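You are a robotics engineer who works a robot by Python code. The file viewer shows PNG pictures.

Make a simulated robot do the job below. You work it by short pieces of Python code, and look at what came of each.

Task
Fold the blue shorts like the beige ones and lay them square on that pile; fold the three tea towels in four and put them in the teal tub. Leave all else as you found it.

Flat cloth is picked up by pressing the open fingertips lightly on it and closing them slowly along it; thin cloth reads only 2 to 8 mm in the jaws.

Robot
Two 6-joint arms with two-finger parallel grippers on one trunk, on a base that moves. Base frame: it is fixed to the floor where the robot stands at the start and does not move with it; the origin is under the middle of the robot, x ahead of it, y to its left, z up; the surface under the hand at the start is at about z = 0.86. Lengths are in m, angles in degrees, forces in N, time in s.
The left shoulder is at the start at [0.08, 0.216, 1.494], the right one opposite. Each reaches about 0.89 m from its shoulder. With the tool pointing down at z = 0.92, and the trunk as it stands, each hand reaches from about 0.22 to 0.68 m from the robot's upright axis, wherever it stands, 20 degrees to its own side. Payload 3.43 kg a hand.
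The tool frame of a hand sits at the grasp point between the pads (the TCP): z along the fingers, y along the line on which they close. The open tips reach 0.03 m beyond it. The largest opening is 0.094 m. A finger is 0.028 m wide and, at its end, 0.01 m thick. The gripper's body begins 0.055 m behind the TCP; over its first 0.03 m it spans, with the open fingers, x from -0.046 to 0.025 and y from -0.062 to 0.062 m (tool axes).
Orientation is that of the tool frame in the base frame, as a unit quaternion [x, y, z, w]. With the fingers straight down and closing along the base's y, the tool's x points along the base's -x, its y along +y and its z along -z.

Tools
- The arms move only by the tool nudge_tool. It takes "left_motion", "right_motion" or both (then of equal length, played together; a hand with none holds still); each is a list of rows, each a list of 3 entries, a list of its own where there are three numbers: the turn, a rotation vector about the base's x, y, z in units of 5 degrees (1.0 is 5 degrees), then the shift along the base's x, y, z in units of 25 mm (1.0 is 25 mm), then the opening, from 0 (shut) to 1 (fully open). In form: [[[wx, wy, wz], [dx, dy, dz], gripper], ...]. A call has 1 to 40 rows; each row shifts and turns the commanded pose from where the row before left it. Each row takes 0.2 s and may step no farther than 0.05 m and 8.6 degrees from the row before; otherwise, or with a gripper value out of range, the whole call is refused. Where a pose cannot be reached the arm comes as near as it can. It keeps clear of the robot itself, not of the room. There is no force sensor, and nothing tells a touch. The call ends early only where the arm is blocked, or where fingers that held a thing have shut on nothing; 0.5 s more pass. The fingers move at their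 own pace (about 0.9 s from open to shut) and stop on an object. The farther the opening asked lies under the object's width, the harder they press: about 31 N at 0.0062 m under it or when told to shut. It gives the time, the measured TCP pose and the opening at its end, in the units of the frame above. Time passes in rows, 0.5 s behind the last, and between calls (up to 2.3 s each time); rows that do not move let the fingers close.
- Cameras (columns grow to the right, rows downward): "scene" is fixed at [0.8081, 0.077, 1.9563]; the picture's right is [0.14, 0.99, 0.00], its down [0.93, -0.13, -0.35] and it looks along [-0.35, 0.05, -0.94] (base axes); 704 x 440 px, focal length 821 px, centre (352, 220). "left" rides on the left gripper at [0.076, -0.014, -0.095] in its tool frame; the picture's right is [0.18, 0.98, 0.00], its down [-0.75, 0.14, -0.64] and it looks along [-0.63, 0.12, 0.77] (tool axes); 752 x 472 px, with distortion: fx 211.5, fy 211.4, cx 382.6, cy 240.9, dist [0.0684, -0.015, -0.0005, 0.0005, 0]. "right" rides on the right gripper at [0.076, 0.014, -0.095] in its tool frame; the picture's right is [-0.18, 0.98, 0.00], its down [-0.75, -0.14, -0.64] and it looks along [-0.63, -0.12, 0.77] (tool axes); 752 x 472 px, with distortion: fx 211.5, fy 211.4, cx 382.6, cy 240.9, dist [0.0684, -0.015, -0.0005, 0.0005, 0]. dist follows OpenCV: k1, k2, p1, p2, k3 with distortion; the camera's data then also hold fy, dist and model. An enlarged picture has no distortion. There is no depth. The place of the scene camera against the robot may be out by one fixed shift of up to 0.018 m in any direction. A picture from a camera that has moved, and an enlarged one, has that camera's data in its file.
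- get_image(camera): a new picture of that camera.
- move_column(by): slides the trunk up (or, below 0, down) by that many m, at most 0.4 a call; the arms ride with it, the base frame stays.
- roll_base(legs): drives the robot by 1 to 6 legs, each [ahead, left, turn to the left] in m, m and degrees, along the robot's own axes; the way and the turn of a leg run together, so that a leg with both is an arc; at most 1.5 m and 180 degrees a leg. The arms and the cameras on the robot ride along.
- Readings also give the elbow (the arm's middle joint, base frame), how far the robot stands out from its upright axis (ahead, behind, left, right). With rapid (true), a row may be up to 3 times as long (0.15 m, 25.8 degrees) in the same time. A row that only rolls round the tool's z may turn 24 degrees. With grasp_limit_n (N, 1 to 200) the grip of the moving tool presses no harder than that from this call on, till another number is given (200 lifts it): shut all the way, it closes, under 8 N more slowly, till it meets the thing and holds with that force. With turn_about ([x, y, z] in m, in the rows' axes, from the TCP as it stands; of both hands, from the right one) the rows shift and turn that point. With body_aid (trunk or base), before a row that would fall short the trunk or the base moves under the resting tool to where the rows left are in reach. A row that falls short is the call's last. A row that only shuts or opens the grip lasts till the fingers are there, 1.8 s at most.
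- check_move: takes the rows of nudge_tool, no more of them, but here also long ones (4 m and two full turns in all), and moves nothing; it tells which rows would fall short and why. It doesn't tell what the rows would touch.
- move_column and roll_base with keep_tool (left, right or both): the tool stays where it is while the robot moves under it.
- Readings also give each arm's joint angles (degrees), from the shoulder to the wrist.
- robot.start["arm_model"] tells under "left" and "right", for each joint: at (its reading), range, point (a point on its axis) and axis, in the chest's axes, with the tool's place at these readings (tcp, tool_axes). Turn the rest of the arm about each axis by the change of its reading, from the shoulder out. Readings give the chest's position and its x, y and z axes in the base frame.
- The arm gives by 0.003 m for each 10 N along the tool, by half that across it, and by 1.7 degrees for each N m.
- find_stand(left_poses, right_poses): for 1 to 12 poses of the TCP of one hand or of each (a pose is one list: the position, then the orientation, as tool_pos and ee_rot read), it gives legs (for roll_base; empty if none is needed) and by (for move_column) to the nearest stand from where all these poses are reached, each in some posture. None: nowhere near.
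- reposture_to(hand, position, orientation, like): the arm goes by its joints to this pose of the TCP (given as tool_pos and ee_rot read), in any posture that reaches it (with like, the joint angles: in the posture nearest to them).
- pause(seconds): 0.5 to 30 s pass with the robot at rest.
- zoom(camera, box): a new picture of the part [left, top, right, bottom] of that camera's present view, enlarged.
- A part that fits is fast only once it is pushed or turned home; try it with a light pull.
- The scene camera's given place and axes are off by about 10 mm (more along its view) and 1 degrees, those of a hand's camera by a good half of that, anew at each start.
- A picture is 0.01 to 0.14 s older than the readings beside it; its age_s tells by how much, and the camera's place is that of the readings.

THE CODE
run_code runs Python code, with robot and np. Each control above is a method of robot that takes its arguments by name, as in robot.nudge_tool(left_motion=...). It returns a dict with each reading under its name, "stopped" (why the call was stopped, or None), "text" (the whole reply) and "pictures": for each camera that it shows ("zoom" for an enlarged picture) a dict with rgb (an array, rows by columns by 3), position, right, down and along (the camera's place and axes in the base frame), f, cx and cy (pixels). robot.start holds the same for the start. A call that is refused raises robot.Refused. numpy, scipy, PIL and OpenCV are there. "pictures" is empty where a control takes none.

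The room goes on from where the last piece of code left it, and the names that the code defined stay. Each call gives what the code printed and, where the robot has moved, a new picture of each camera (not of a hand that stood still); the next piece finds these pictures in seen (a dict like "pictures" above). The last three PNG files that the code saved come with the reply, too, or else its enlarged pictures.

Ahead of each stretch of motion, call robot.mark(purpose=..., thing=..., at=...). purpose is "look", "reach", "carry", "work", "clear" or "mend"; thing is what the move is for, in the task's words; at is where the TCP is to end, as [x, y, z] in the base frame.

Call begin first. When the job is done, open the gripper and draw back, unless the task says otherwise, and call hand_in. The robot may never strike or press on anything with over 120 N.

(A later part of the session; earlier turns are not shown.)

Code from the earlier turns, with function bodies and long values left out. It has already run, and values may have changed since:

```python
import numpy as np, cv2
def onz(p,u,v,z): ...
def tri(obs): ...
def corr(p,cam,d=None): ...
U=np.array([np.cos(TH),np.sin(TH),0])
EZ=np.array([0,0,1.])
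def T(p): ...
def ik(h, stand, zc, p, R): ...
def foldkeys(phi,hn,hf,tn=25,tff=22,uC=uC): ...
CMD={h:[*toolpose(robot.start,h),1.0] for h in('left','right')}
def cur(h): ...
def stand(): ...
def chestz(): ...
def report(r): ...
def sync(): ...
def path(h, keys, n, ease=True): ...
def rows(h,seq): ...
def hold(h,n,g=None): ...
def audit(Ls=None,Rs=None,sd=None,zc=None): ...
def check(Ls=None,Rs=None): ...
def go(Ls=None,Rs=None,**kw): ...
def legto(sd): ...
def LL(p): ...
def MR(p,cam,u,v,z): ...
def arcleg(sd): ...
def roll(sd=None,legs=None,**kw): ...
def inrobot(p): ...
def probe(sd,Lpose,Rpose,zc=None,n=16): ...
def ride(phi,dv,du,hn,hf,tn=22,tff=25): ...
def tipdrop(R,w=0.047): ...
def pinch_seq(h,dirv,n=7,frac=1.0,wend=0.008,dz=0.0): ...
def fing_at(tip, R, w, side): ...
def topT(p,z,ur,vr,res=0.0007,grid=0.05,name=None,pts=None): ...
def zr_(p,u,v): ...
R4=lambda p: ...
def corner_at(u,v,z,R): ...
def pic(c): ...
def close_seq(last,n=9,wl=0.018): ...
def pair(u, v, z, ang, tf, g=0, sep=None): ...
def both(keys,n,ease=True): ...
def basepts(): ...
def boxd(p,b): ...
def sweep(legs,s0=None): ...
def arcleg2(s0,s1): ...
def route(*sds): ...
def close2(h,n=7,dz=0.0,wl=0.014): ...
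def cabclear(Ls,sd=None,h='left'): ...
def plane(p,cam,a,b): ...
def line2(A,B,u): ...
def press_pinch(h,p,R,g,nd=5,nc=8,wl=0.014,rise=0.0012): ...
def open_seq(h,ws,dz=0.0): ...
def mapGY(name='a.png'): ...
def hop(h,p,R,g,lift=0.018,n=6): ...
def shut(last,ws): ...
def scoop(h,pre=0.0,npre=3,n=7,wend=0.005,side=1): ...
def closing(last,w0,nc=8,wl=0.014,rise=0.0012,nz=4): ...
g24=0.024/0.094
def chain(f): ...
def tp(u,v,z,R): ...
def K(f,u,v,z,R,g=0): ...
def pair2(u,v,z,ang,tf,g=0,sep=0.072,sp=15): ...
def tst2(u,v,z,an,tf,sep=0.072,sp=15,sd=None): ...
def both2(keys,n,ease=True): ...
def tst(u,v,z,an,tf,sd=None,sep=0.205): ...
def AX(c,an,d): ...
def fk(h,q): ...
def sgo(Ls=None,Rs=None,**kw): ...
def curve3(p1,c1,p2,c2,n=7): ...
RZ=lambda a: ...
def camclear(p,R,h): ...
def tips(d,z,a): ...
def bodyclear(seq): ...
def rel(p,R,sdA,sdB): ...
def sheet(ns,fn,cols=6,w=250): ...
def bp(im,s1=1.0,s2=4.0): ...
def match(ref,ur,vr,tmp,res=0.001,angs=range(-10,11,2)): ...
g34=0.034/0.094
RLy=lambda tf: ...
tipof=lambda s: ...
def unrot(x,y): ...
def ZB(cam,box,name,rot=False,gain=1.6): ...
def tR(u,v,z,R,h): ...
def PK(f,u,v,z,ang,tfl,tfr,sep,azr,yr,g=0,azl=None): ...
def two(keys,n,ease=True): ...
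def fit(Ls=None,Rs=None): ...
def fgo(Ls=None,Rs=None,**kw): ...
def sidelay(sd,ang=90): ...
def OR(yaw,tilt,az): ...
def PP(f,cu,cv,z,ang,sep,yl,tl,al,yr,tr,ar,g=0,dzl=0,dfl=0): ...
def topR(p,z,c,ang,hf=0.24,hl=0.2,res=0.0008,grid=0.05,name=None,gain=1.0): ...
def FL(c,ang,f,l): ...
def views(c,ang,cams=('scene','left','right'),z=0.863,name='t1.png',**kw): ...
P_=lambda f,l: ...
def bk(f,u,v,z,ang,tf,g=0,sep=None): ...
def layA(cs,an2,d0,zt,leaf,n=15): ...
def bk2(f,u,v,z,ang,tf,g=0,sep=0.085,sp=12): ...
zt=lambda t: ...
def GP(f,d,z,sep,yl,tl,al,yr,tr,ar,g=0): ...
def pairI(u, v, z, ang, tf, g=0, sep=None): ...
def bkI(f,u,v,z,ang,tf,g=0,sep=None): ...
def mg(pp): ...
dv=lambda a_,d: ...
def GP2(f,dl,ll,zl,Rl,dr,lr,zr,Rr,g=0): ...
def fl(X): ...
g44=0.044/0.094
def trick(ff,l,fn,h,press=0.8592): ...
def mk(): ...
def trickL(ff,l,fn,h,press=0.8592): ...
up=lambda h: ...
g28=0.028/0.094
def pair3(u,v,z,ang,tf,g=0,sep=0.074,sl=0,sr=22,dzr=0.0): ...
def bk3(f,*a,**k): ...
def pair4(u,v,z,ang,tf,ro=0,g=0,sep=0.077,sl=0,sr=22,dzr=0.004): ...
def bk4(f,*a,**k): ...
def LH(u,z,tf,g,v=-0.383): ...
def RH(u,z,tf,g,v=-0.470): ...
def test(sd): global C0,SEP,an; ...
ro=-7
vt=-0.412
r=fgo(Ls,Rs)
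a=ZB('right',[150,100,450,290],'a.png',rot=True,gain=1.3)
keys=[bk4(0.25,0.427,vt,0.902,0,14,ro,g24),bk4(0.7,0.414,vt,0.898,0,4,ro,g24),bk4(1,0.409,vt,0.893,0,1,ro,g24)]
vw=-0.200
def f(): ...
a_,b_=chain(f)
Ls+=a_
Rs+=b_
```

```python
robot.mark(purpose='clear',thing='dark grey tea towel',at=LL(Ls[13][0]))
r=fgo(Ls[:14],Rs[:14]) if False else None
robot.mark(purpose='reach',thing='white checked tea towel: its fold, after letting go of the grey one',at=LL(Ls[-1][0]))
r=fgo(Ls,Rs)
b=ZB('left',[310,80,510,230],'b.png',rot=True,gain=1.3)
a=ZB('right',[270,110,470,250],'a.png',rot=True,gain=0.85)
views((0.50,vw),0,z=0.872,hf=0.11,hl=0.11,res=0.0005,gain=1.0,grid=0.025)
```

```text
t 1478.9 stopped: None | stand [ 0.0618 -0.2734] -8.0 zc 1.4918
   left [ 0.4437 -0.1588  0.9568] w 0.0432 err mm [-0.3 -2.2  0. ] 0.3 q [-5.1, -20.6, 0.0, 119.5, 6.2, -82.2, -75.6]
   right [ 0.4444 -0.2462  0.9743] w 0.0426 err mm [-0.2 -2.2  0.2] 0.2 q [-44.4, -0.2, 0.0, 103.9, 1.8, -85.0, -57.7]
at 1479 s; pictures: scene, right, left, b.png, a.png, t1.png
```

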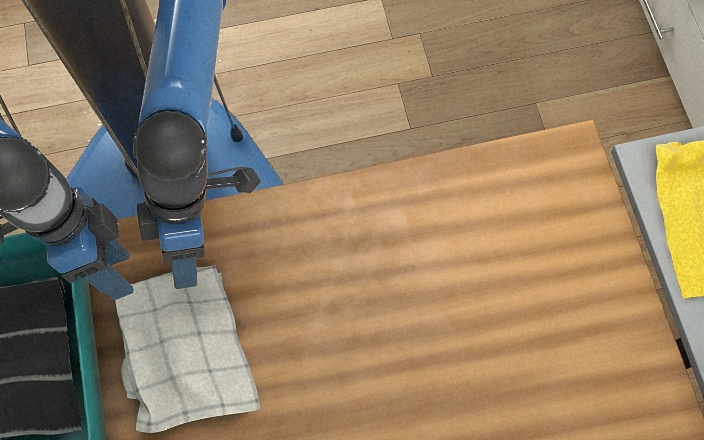

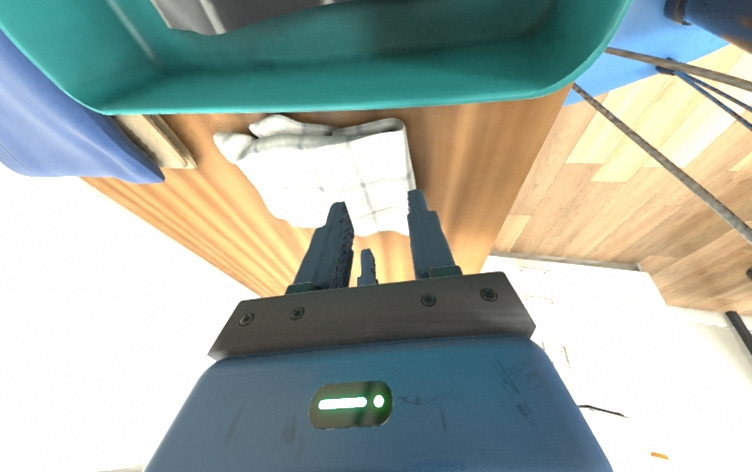

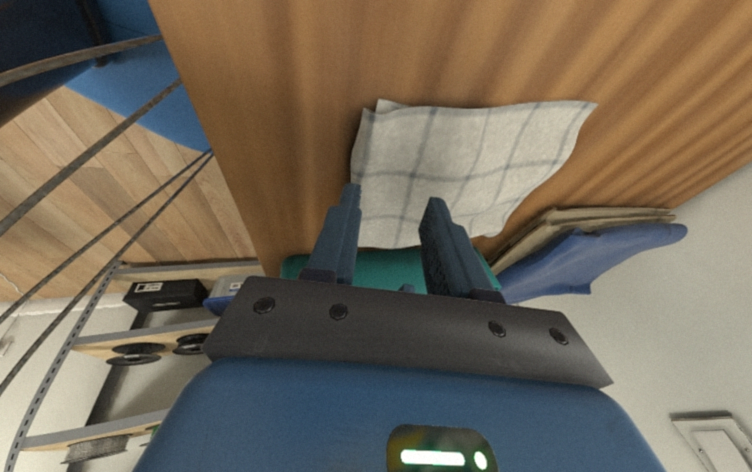

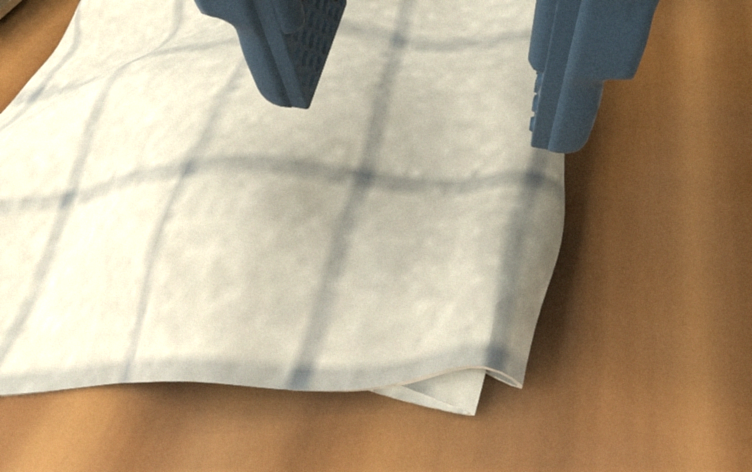

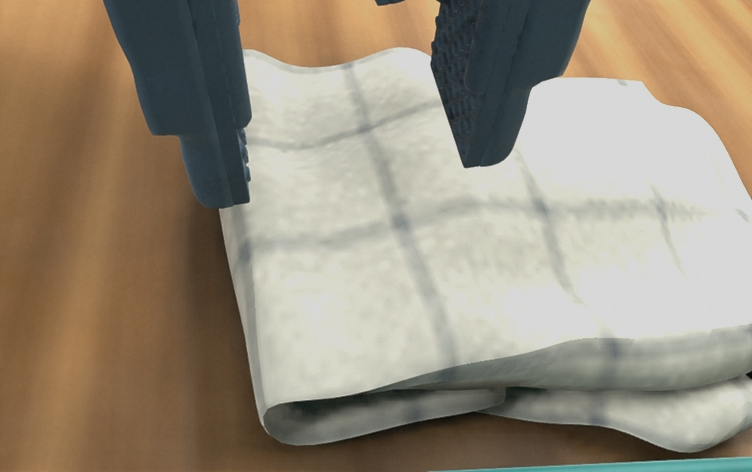

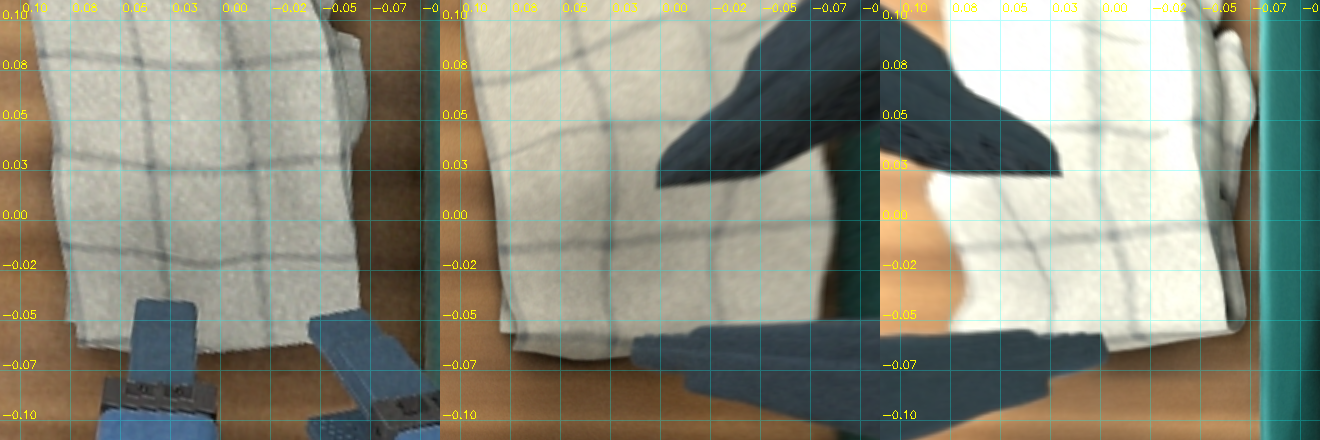

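```python
def scoop(w,t,g=None,dz=0.0,uf=0.474,vc=-0.2005,ang=3.5):
    c=np.cos(np.radians(t)); s_=np.sin(np.radians(t))
    zn=0.8595+0.007*s_; zc_=zn+w/2*s_
    l,r_=pair3(*FL((uf,vc),ang,-w/2*c,0),zc_+0.014*np.sin(np.radians(8))+dz,ang,t,(w if g is None else g)/0.094,0.077,8,13,0.0012)
    return l,r_
k0=scoop(0.044,5.5); k1=scoop(0.044,5.5,dz=0.014)
Ls=path('left',[(0.7,*k1[0]),(1,*k0[0])],8); Rs=path('right',[(0.7,*k1[1]),(1,*k0[1])],8)
wl=list(np.linspace(0.044,0.012,9))+[0.009,0.008,0.008,0.008]; gl=wl[1:9]+[0]*5; tl=list(np.linspace(5.5,11,9))+[11]*4
for w,g_,t in zip(wl,gl,tl):
    l,r_=scoop(w,t,g_); Ls.append(l); Rs.append(r_)
def f():
    CMD['left']=list(Ls[-1]); CMD['right']=list(Rs[-1])
    return two([bk3(1,0.478,-0.2005,0.90,3.5,14,0,0.077,8,13,0.0012)],5)
a_,b_=chain(f); Ls+=a_; Rs+=b_
audit(Ls,Rs); print(bodyclear(Rs),min(camclear(p,R,'right') for p,R,g in Rs),min(ik('right',stand(),chestz(),p,R)['q'][0] for p,R,g in Rs))
for x in Ls[7:21:3]:
    p,R,g=x; w=g*0.094; print(round(w,3),[np.round(T(p+R.apply([0,s_*w/2,0.03])),4) for s_ in(1,-1)])
```

```text
margin L,R [29.  30.3] at [3 0] clear 0.024 at 3 elbow z 1.13
   left max step 10.5 mm 2.5 deg
   right max step 14.6 mm 2.4 deg
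0.0133 0.006 -43.502924017406
0.044 [array([ 0.4716, -0.1621,  0.8663]), array([ 0.4279, -0.1647,  0.8621])]
0.032 [array([ 0.4697, -0.1622,  0.8664]), array([ 0.438 , -0.1641,  0.8625])]
0.02 [array([ 0.4697, -0.1622,  0.866 ]), array([ 0.45  , -0.1634,  0.8628])]
0.0 [array([ 0.4658, -0.1624,  0.8639]), array([ 0.4658, -0.1624,  0.8639])]
0.0 [array([ 0.4677, -0.1623,  0.8635]), array([ 0.4677, -0.1623,  0.8635])]
at 1479 s; pictures: none, as the robot has not moved
```

```python
SL,SR=11,10
def scoop(w,t,g=None,dz=0.0,uf=0.474,vc=-0.2025,ang=3.5):
    c=np.cos(np.radians(t)); s_=np.sin(np.radians(t))
    zn=0.8592+0.007*s_; zc_=zn+w/2*s_
    return pair3(*FL((uf,vc),ang,-w/2*c,0),zc_+0.014*np.sin(np.radians(SL))+dz,ang,t,(w if g is None else g)/0.094,0.077,SL,SR,-0.0002)
k0=scoop(0.044,5.5); k1=scoop(0.044,5.5,dz=0.014)
Ls=path('left',[(0.7,*k1[0]),(1,*k0[0])],8); Rs=path('right',[(0.7,*k1[1]),(1,*k0[1])],8)
for w,g_,t in zip(wl,gl,tl):
    l,r_=scoop(w,t,g_); Ls.append(l); Rs.append(r_)
def f():
    CMD['left']=list(Ls[-1]); CMD['right']=list(Rs[-1])
    return two([bk3(1,0.478,-0.2025,0.90,3.5,14,0,0.077,SL,SR,0)],5)
a_,b_=chain(f); Ls+=a_; Rs+=b_
audit(Ls,Rs); cc=min(camclear(p,R,'right') for p,R,g in Rs); print(bodyclear(Rs),cc); assert cc>0.009
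robot.mark(purpose='reach',thing='white checked tea towel: grip its fold',at=LL(Ls[20][0]))
r=fgo(Ls,Rs)
if r['stopped']: sync()
b=ZB('left',[320,110,500,240],'b.png',rot=True,gain=1.3)
a=ZB('right',[270,120,450,250],'a.png',rot=True,gain=0.85)
```

```text
margin L,R [29.3 30. ] at [0 0] clear 0.024 at 3 elbow z 1.13
   left max step 10.4 mm 2.4 deg
   right max step 14.7 mm 2.4 deg
0.0163 0.011
t 1484.7 stopped: None | stand [ 0.0618 -0.2734] -8.0 zc 1.4918
   left [ 0.4682 -0.1613  0.9284] w 0.0034 err mm [ 0.2 -2.5 -0.2] 0.2 q [-4.1, -16.6, 0.0, 111.4, 7.0, -78.6, -76.3]
   right [ 0.4734 -0.2484  0.9288] w 0.0049 err mm [ 0.1 -1.8  0.1] 0.2 q [-42.0, 3.9, 0.0, 91.4, 1.6, -78.2, -60.6]
at 1485 s; pictures: scene, right, left, b.png, a.png
```

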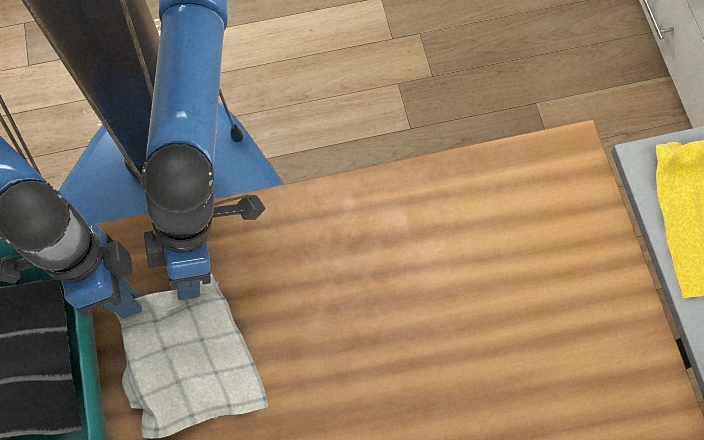

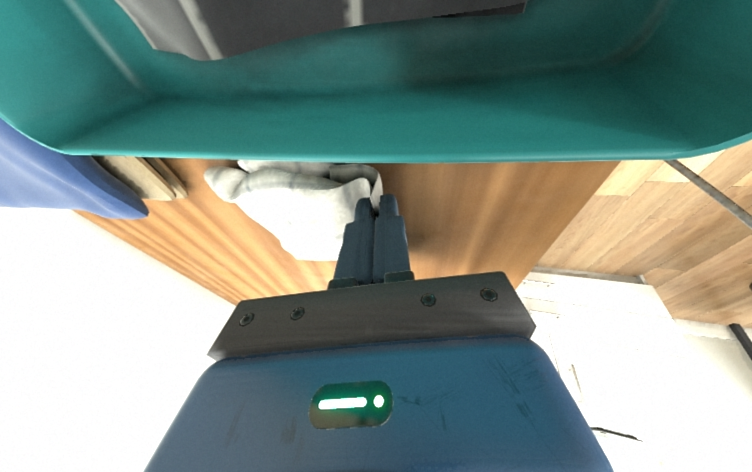

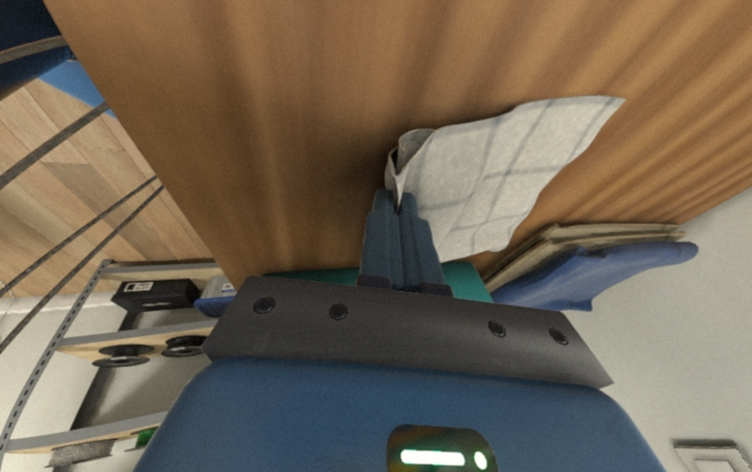

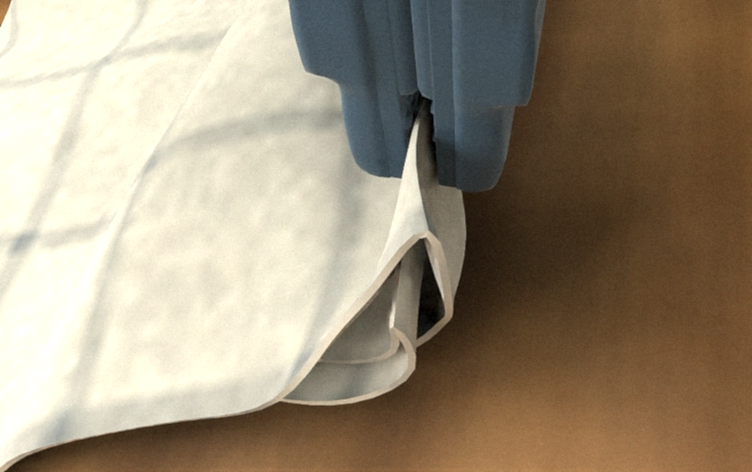

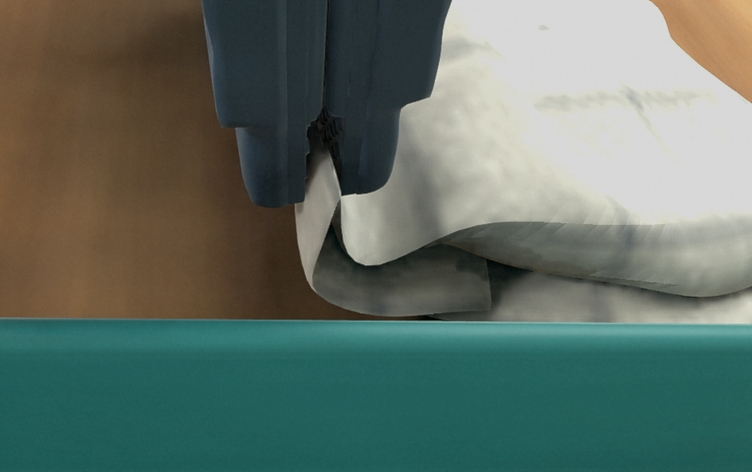

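```python
ps=ZB('scene',[160,258,240,308],'c.png',False,1.15)
b=ZB('left',[365,120,445,215],'b.png',rot=True,gain=1.4)
```

```text
at 1485 s; pictures: c.png, b.png
```

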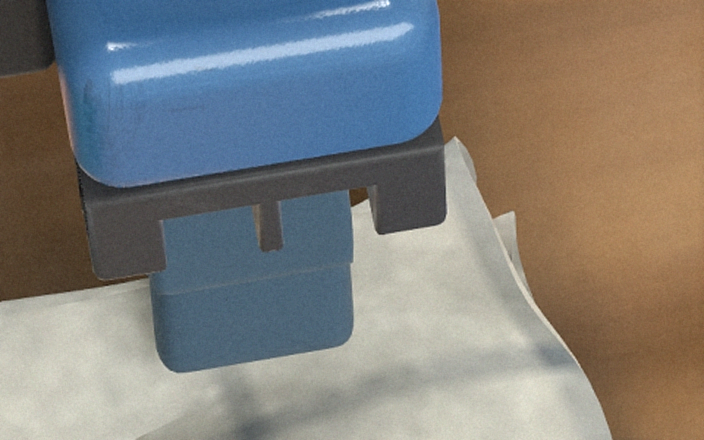

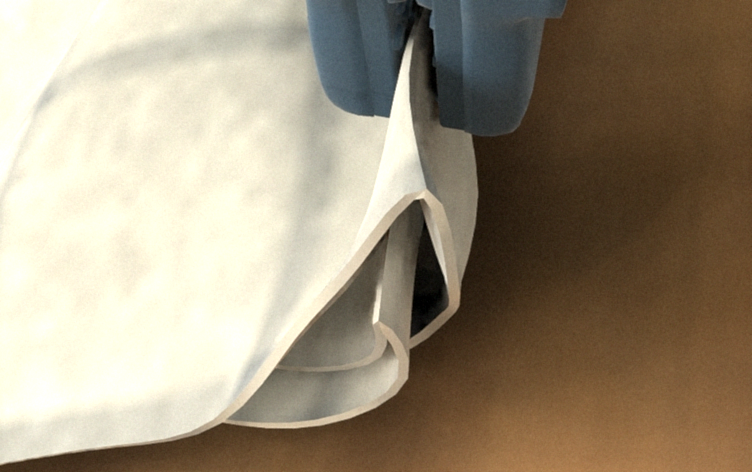

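```python
for nm,pb,pc in(('inner apex',(378,322),(513,213)),('outer apex',(422,193),(455,138))):
    X,e=tri([(b,*unrot(*pb)),(ps,*pc)]); print(nm,np.round(T(X),4),np.round(e,4))
print(np.round(T(tipof(CMD['left'])),4))
```

```text
inner apex [ 0.4713 -0.1258  0.8985] [0.0002 0.0002]
outer apex [ 0.4634 -0.1305  0.9152] [0.0001 0.0001]
[ 0.4756 -0.1641  0.9   ]
at 1485 s; pictures: none, as the robot has not moved
```

```python
pL,RL,_=CMD['left']; p2=pL-EZ*0.021+U*0.001
Ls=[(pL,RL,0.16),(pL,RL,g28),(pL-EZ*0.004,RL,g28),(pL-EZ*0.011,RL,g28),(pL-EZ*0.017,RL,g28),(p2,RL,g28)]
Ls+=[(p2,RL,w/0.094) for w in(0.022,0.016,0.012,0,0,0)]
audit(Ls,None)
robot.mark(purpose='mend',thing='white checked tea towel: deeper grip on the hem side',at=LL(p2))
r=fgo(Ls,None)
if r['stopped']: sync()
ps=ZB('scene',[160,258,240,308],'c.png',False,1.15)
b=ZB('left',[350,115,460,225],'b.png',rot=True,gain=1.4)
```

```text
margin L,R [35.6 36.9] at [0 0] clear 0.024 at 0 elbow z 1.133
   left max step 7.0 mm 0.0 deg
t 1493.3 stopped: None | stand [ 0.0618 -0.2734] -8.0 zc 1.4918
   left [ 0.4684 -0.161   0.9075] w 0.0044 err mm [-0.5 -2.2 -0.1] 0.2 q [-3.9, -16.3, 0.0, 107.4, 7.2, -75.0, -76.9]
   right [ 0.473  -0.2484  0.9284] w 0.0049 err mm [-0.3 -1.9 -0.3] 0.2 q [-42.0, 3.8, 0.0, 91.3, 1.6, -78.2, -60.6]
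at 1493 s; pictures: scene, left, c.png, b.png
```

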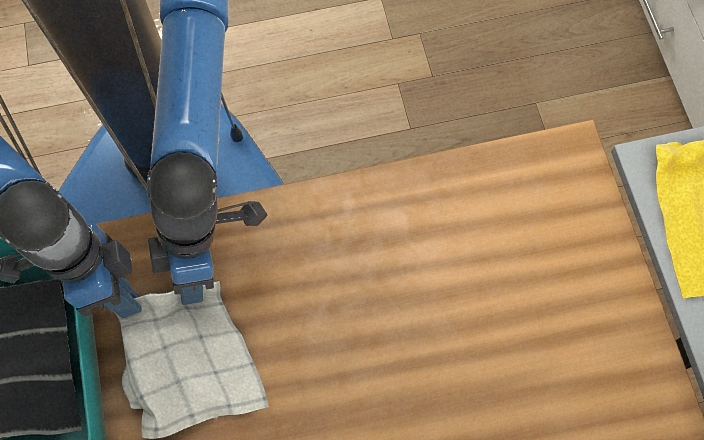

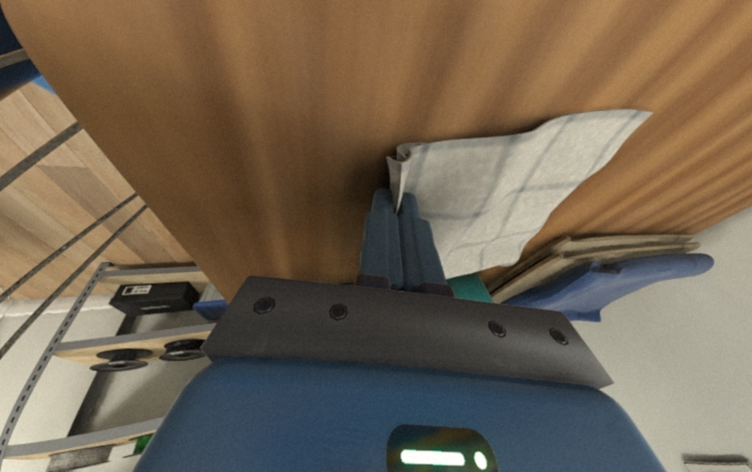

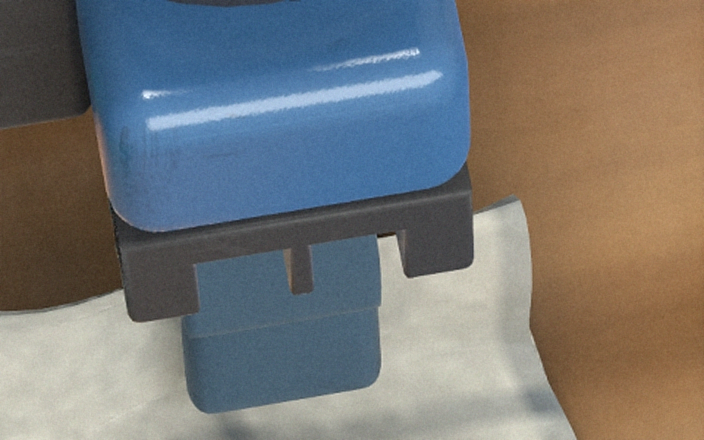

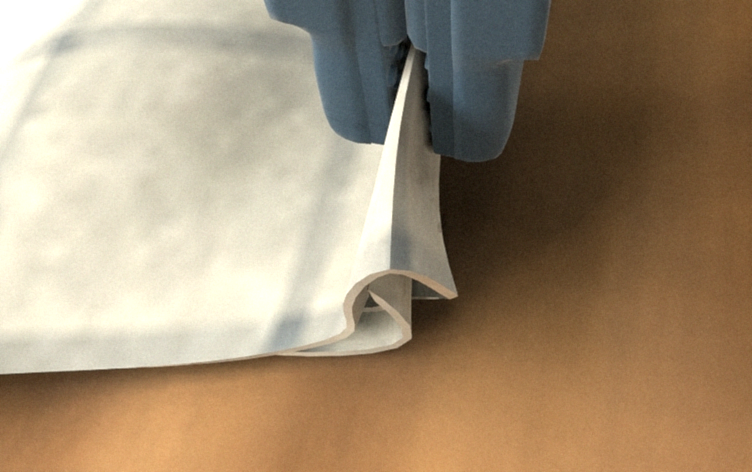

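```python
def bk5(f,u,v,z,ang,tf,ro=0,g=0,sep=0.078): return bk4(f,u,v,z,ang,tf,ro,g,sep=sep,sl=SL,sr=SR,dzr=0.0)
Ls,Rs=two([bk5(0.28,0.505,-0.2025,0.96,3,20),bk5(0.64,0.565,-0.2025,1.07,2,31),bk5(1,0.60,-0.215,1.165,0,39)],16)
audit(Ls,Rs)
robot.mark(purpose='carry',thing='white checked tea towel: to the teal tub',at=LL(Ls[-1][0]))
r=fgo(Ls,Rs)
if r['stopped']: sync()
a=ZB('right',[320,20,600,290],'a.png',rot=False,gain=0.95)
b=ZB('left',[190,0,450,290],'b.png',rot=False,gain=1.4)
ps=ZB('scene',[20,330,200,440],'c.png',False,1.05)
```

```text
margin L,R [11.  21.3] at [15 15] clear 0.025 at 3 elbow z 1.128
   left max step 27.4 mm 2.6 deg
   right max step 28.0 mm 2.6 deg
t 1496.9 stopped: None | stand [ 0.0618 -0.2734] -8.0 zc 1.4918
   left [ 0.5814 -0.1729  1.1874] w 0.0039 err mm [ 0.2 -2.6 -0.5] 0.2 q [-4.1, 2.4, 0.0, 136.1, 3.4, -98.4, -80.1]
   right [ 0.5808 -0.2608  1.1877] w 0.0047 err mm [-0.4 -1.7 -0.3] 0.2 q [-38.7, 16.9, 0.0, 116.0, -9.6, -93.9, -66.9]
at 1499 s; pictures: scene, right, left, a.png, b.png, c.png
```

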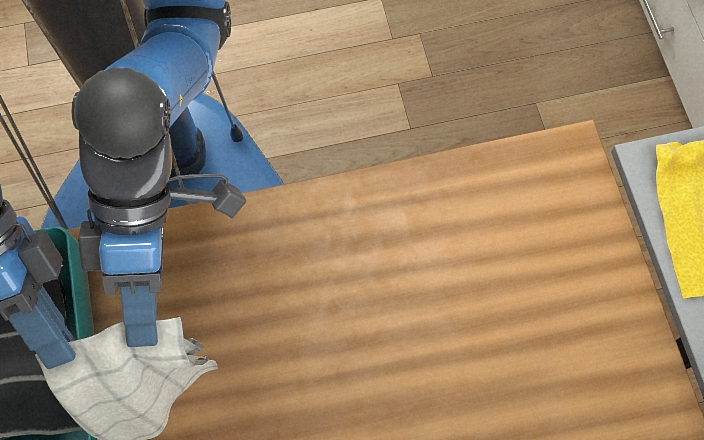

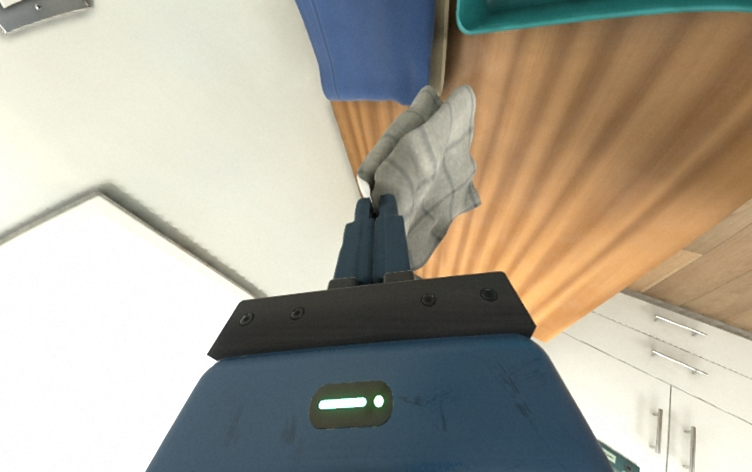

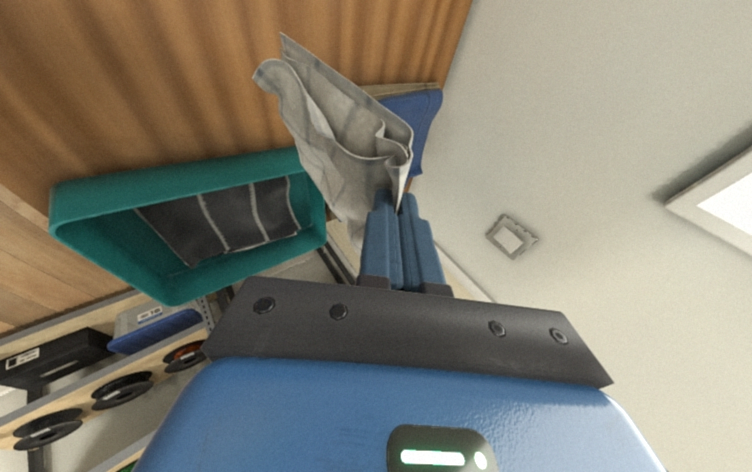

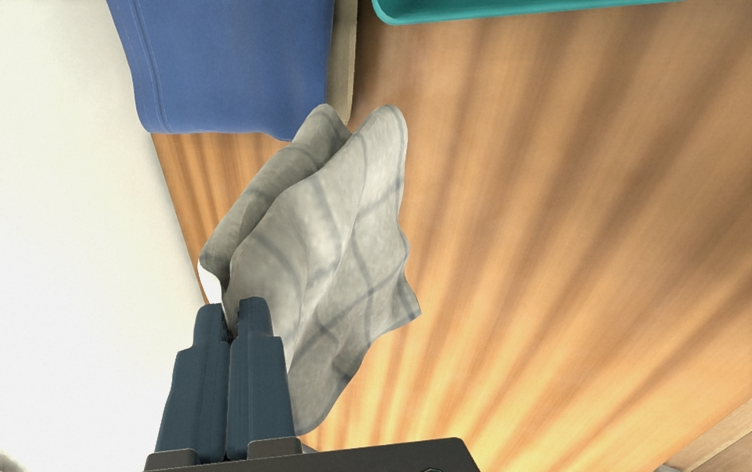

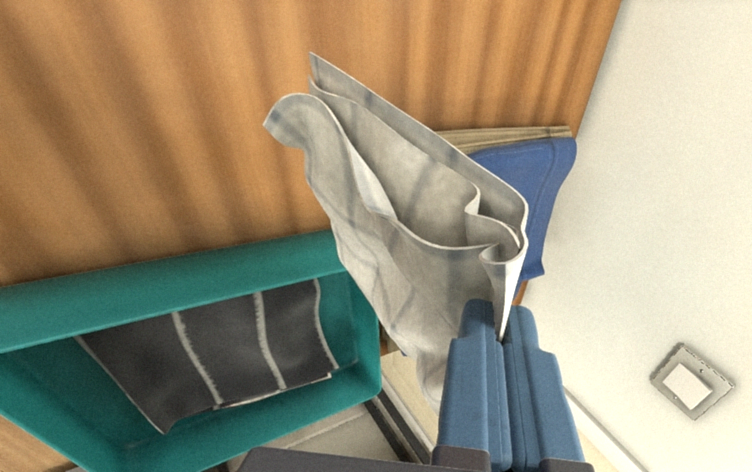

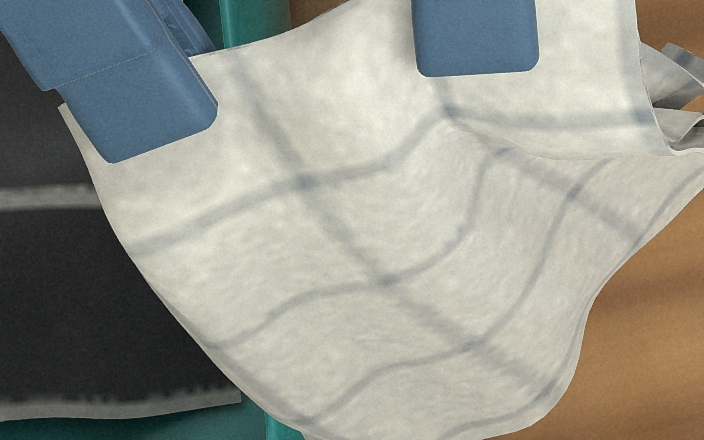

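```python
ps=ZB('scene',[150,315,246,390],'c.png',False,1.05)
sc=corr(pic('scene'),'scene'); pl=corr(pic('left'),'left')
for nm,obs in [('far outer corner',[(b,310,54),(sc,218,366)]),('near outer corner',[(b,263,124),(a,420,315)]),('near fold corner',[(b,345,268),(a,395,106)]),('near fold corner b',[(b,385,330),(a,395,106)]),
   ('grey far-left corner',[(b,318,279),(sc,81,430)]),('grey s1 left',[(b,257,293),(sc,72,376)]),('grey s2 left',[(b,175,313),(sc,67,328)])]:
    X,e=tri(obs); print(nm,np.round(T(X),3),np.round(e,4))
for z in(0.96,0.975,0.99): print(z,np.round(T(onz(a,395,106,z)),3),np.round(T(onz(a,322,105,z)),3))
```

```text
far outer corner [ 0.603 -0.133  0.993] [0.0008 0.0008]
near outer corner [ 0.57  -0.157  1.012] [0.0009 0.0009]
near fold corner [ 0.617 -0.274  0.974] [0.0028 0.0028]
near fold corner b [ 0.607 -0.291  1.034] [0.0102 0.0102]
grey far-left corner [ 0.618 -0.331  0.893] [0.0071 0.0071]
grey s1 left [ 0.554 -0.328  0.904] [0.0016 0.0016]
grey s2 left [ 0.488 -0.329  0.903] [0.0026 0.0026]
0.96 [ 0.626 -0.269  0.96 ] [ 0.679 -0.269  0.96 ]
0.975 [ 0.62  -0.274  0.975] [ 0.67  -0.274  0.975]
0.99 [ 0.614 -0.279  0.99 ] [ 0.661 -0.278  0.99 ]
at 1499 s; pictures: c.png
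```

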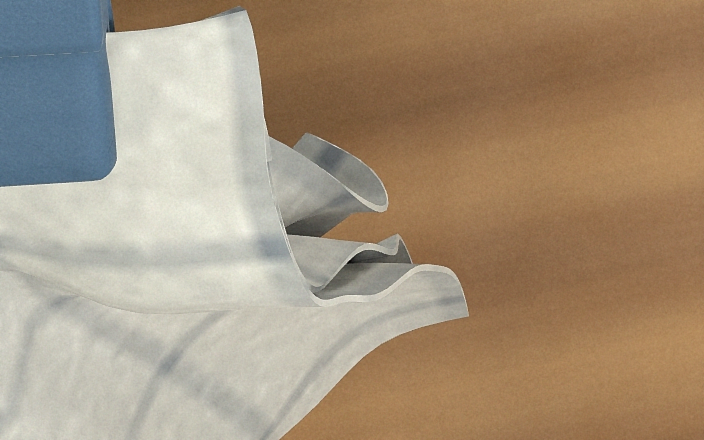

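```python
vt=-0.4115
Ls,Rs=two([bk5(0.7,0.594,-0.385,1.162,-5,37,-4),bk5(1,0.596,vt,1.125,-8,33,-6)],14)
audit(Ls,Rs)
robot.mark(purpose='carry',thing='white checked tea towel: into the teal tub',at=LL(pair4(0.437,vt,0.917,0,16,0,0,0.078,SL,SR,0)[0][0]))
r=fgo(Ls,Rs)
if r['stopped']: sync()
a=ZB('right',[380,0,752,230],'a.png',rot=False,gain=1.2)
b=ZB('left',[20,0,400,240],'b.png',rot=False,gain=1.8)
```

```text
margin L,R [11.4 14.3] at [0 9] clear 0.025 at 11 elbow z 1.132
   left max step 21.9 mm 1.4 deg
   right max step 21.9 mm 1.4 deg
t 1502.2 stopped: None | stand [ 0.0618 -0.2734] -8.0 zc 1.4918
   left [ 0.5864 -0.365   1.1442] w 0.0039 err mm [-0.1 -2.3 -0.7] 0.3 q [-27.1, 11.8, 0.0, 115.7, -0.1, -90.7, -64.1]
   right [ 0.5736 -0.4517  1.1537] w 0.0047 err mm [-0.6 -1.6 -0.6] 0.1 q [-15.5, 9.2, 0.0, 123.0, -3.6, -99.4, -80.9]
at 1503 s; pictures: scene, right, left, a.png, b.png
```

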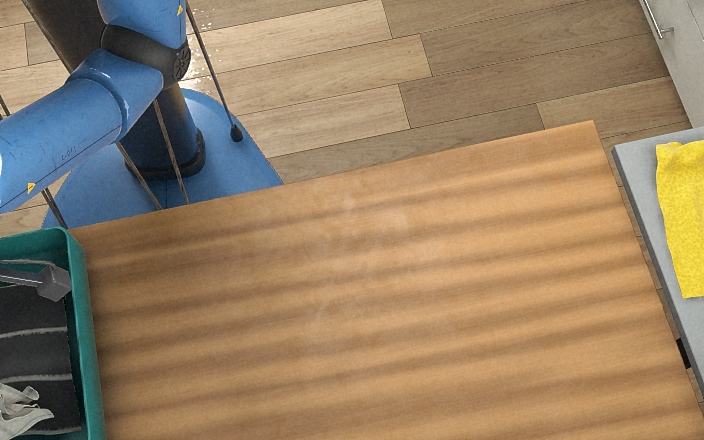

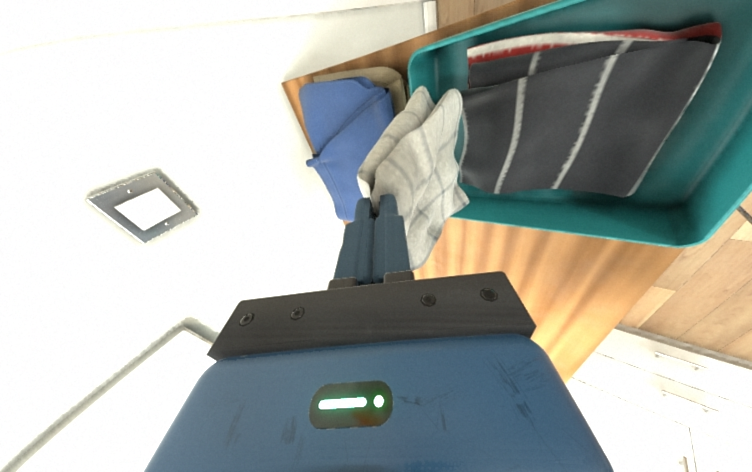

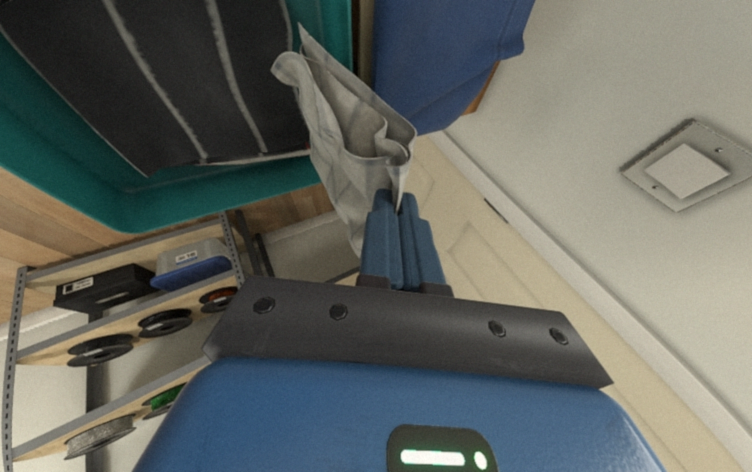

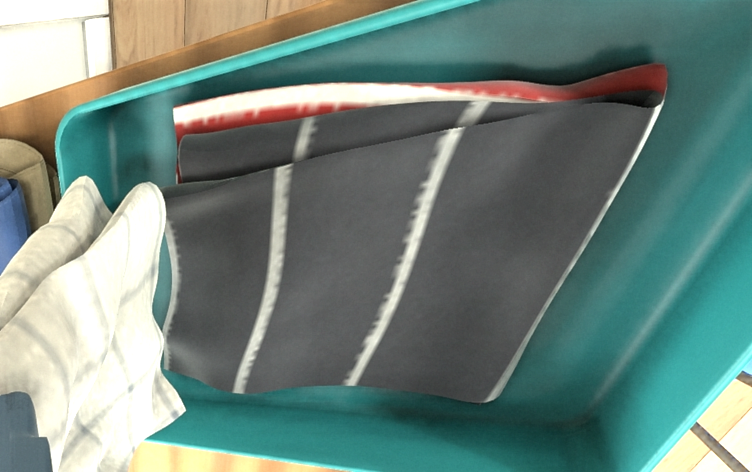

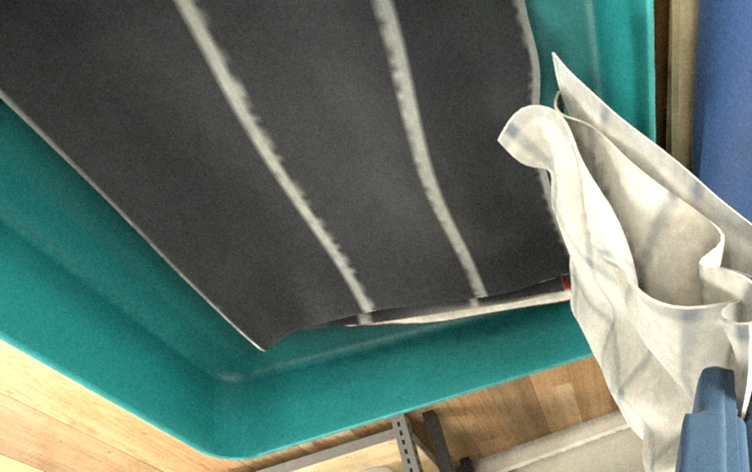

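```python
sc=corr(pic('scene'),'scene')
for nm,obs in [('fold right',[(a,661,103),(b,265,349)]),('s2 right',[(a,455,128),(b,367,311)]),('s1 right',[(a,284,167),(b,481,296)]),('s2 left',[(a,349,385),(sc,67,328)]),('s1 left',[(a,239,393),(sc,72,376)]),('far left',[(a,166,368),(sc,81,430)]),('white near outer',[(a,186,410),(b,498,138)]),('white far outer',[(b,554,53),(sc,54,415)])]:
    X,e=tri(obs); print(nm,np.round(T(X),3),np.round(e,4))
for x in curve3(a,[(284,167),(278,220),(275,270),(262,320),(239,393)],b,[(481,296),(455,245),(428,180),(408,90),(385,0)],n=5): print(np.round(x[0],3),x[1])
print([np.round(T(onz(a,492,400,z)),3) for z in(0.89,0.90,0.91)])
keys=[bk5(0.2,0.608,vt,1.084,-8,31,-6),bk5(0.38,0.572,vt,1.064,-6,31,-6),bk5(0.58,0.533,vt,1.026,-4,30,-5),bk5(0.8,0.484,vt,0.969,-2,25,-4),bk5(1,0.438,vt,0.919,0,17,-3)]
Ls,Rs=two(keys,22)
audit(Ls,Rs); print(bodyclear(Ls),bodyclear(Rs),min(camclear(p,R,'left') for p,R,g in Ls),min(camclear(p,R,'right') for p,R,g in Rs))
print([tuple(float(q) for q in np.round(T((tipof(x)+tipof(y))/2)[[0,2]],3)) for x,y in zip(Ls,Rs)])
```

```text
fold right [ 0.417 -0.478  0.901] [0.0011 0.0011]
s2 right [ 0.474 -0.48   0.886] [0.0001 0.0001]
s1 right [ 0.542 -0.478  0.9  ] [0.0004 0.0004]
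s2 left [ 0.484 -0.336  0.877] [0.0016 0.0016]
s1 left [ 0.552 -0.331  0.891] [0.0006 0.0006]
far left [ 0.617 -0.335  0.864] [0. 0.]
white near outer [ 0.572 -0.36   0.964] [0.0008 0.0008]
white far outer [ 0.608 -0.34   0.946] [0.0002 0.0002]
[ 0.542 -0.477  0.896] 0.0
[ 0.541 -0.452  0.9  ] 0.0001
[ 0.545 -0.407  0.849] 0.0
[ 0.541 -0.397  0.91 ] 0.0
[ 0.543 -0.367  0.95 ] 0.0
[array([ 0.416, -0.339,  0.89 ]), array([ 0.419, -0.345,  0.9  ]), array([ 0.421, -0.351,  0.91 ])]
margin L,R [25.4 16.5] at [0 0] clear 0.025 at 6 elbow z 1.128
   left max step 18.3 mm 1.6 deg
   right max step 18.1 mm 1.6 deg
0.0359 0.0448 0.063 0.074
[(0.6, 1.119), (0.604, 1.111), (0.606, 1.103), (0.608, 1.095), (0.608, 1.087), (0.606, 1.08), (0.597, 1.075), (0.583, 1.07), (0.571, 1.063), (0.56, 1.054), (0.549, 1.043), (0.538, 1.031), (0.526, 1.018), (0.514, 1.004), (0.502, 0.99), (0.49, 0.976), (0.479, 0.964), (0.469, 0.952), (0.46, 0.942), (0.451, 0.933), (0.444, 0.925), (0.438, 0.919)]
at 1503 s; pictures: none, as the robot has not moved
```

```python
keys=[bk5(0.2,0.61,-0.405,1.084,-8,31,-10),bk5(0.38,0.574,-0.405,1.061,-6,31,-10),bk5(0.58,0.535,-0.407,1.022,-4,30,-8),bk5(0.8,0.486,-0.41,0.966,-2,25,-5),bk5(1,0.44,vt,0.917,0,17,-3)]
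LA,RA_=two(keys,22)
audit(LA,RA_)
r=fgo(LA[:12],RA_[:12])
if r['stopped']: sync()
a=ZB('right',[340,30,560,250],'a.png',rot=False,gain=1.0)
b=ZB('left',[250,20,460,230],'b.png',rot=False,gain=1.4)
ps=ZB('scene',[0,340,130,440],'c.png',False,1.2)
```

```text
margin L,R [25.9 16.2] at [0 0] clear 0.025 at 2 elbow z 1.128
   left max step 17.8 mm 1.7 deg
   right max step 18.2 mm 1.7 deg
t 1506.3 stopped: None | stand [ 0.0618 -0.2734] -8.0 zc 1.4918
   left [ 0.5281 -0.3602  1.0456] w 0.0039 err mm [-0.2 -2.3 -0.2] 0.3 q [-31.6, -1.1, 0.0, 112.9, -1.8, -76.1, -55.6]
   right [ 0.5213 -0.4469  1.058 ] w 0.0047 err mm [-0.6 -1.4 -0.7] 0.2 q [-17.3, -4.1, 0.0, 120.5, -3.8, -86.7, -82.2]
at 1506 s; pictures: scene, right, left, a.png, b.png, c.png
```

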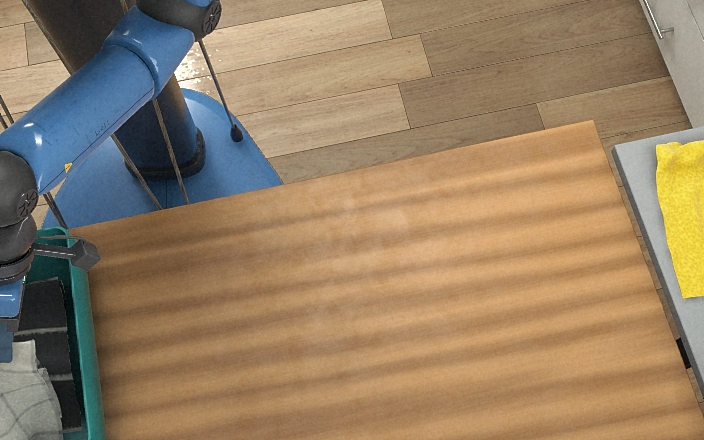

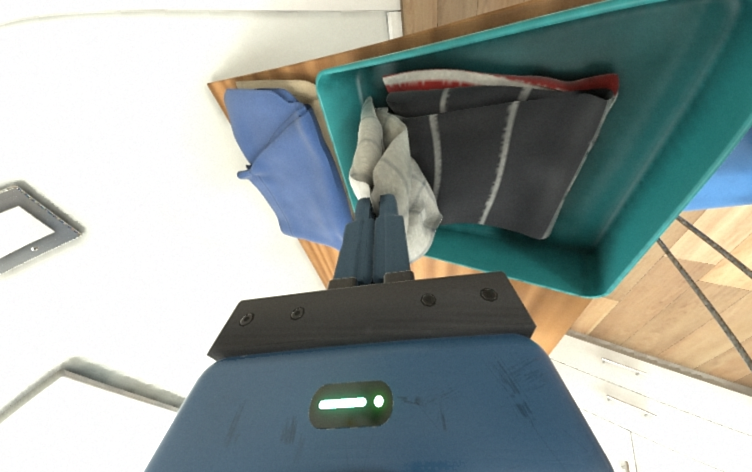

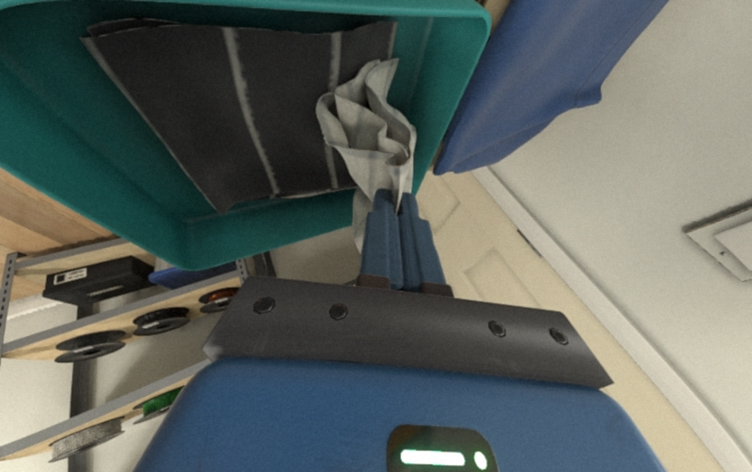

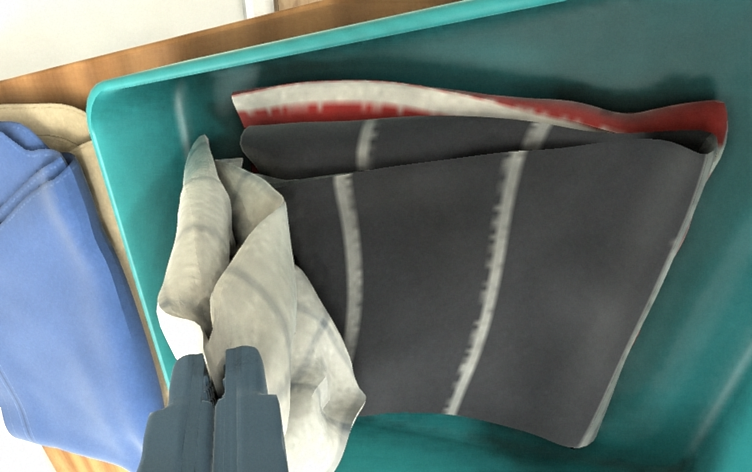

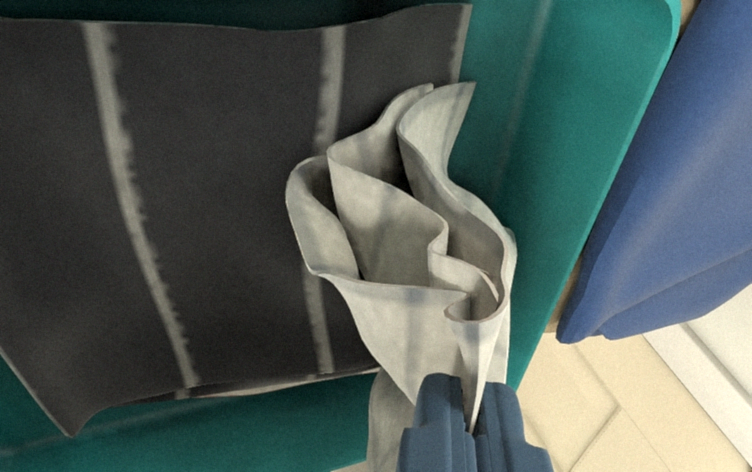

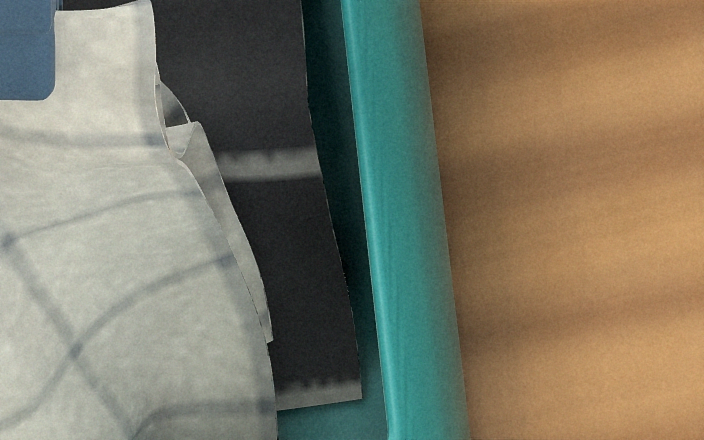

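```python
keys=[bk5(0.3,0.503,-0.407,0.994,-3,27,-7),bk5(0.68,0.463,-0.408,0.948,-1,22,-5),bk5(1,0.432,-0.409,0.915,0,16,-3)]
Ls,Rs=two(keys,12)
audit(Ls,Rs); print(bodyclear(Ls),bodyclear(Rs),min(camclear(p,R,'left') for p,R,g in Ls),min(camclear(p,R,'right') for p,R,g in Rs))
r=fgo(Ls,Rs)
if r['stopped']: sync()
views((0.51,-0.4135),0,z=0.895,hf=0.17,hl=0.13,res=0.0006,gain=1.0,grid=0.025)
a=ZB('right',[150,100,450,290],'a.png',rot=True,gain=0.95)
b=ZB('left',[360,70,660,260],'b.png',rot=False,gain=1.4)
```

```text
margin L,R [34.2 26.3] at [0 1] clear 0.025 at 5 elbow z 1.128
   left max step 16.3 mm 1.7 deg
   right max step 16.4 mm 1.7 deg
0.0339 0.0427 0.062 0.07
t 1509.1 stopped: None | stand [ 0.0618 -0.2734] -8.0 zc 1.4918
   left [ 0.4232 -0.3652  0.9408] w 0.0039 err mm [-0.5 -2.4 -0.1] 0.3 q [-42.9, -6.9, 0.0, 104.4, -3.3, -76.5, -40.2]
   right [ 0.4229 -0.4538  0.945 ] w 0.0047 err mm [-0.7 -2.3 -0.7] 0.3 q [-12.4, -15.6, 0.0, 113.7, 6.1, -81.9, -87.4]
at 1509 s; pictures: scene, right, left, t1.png, a.png, b.png
```

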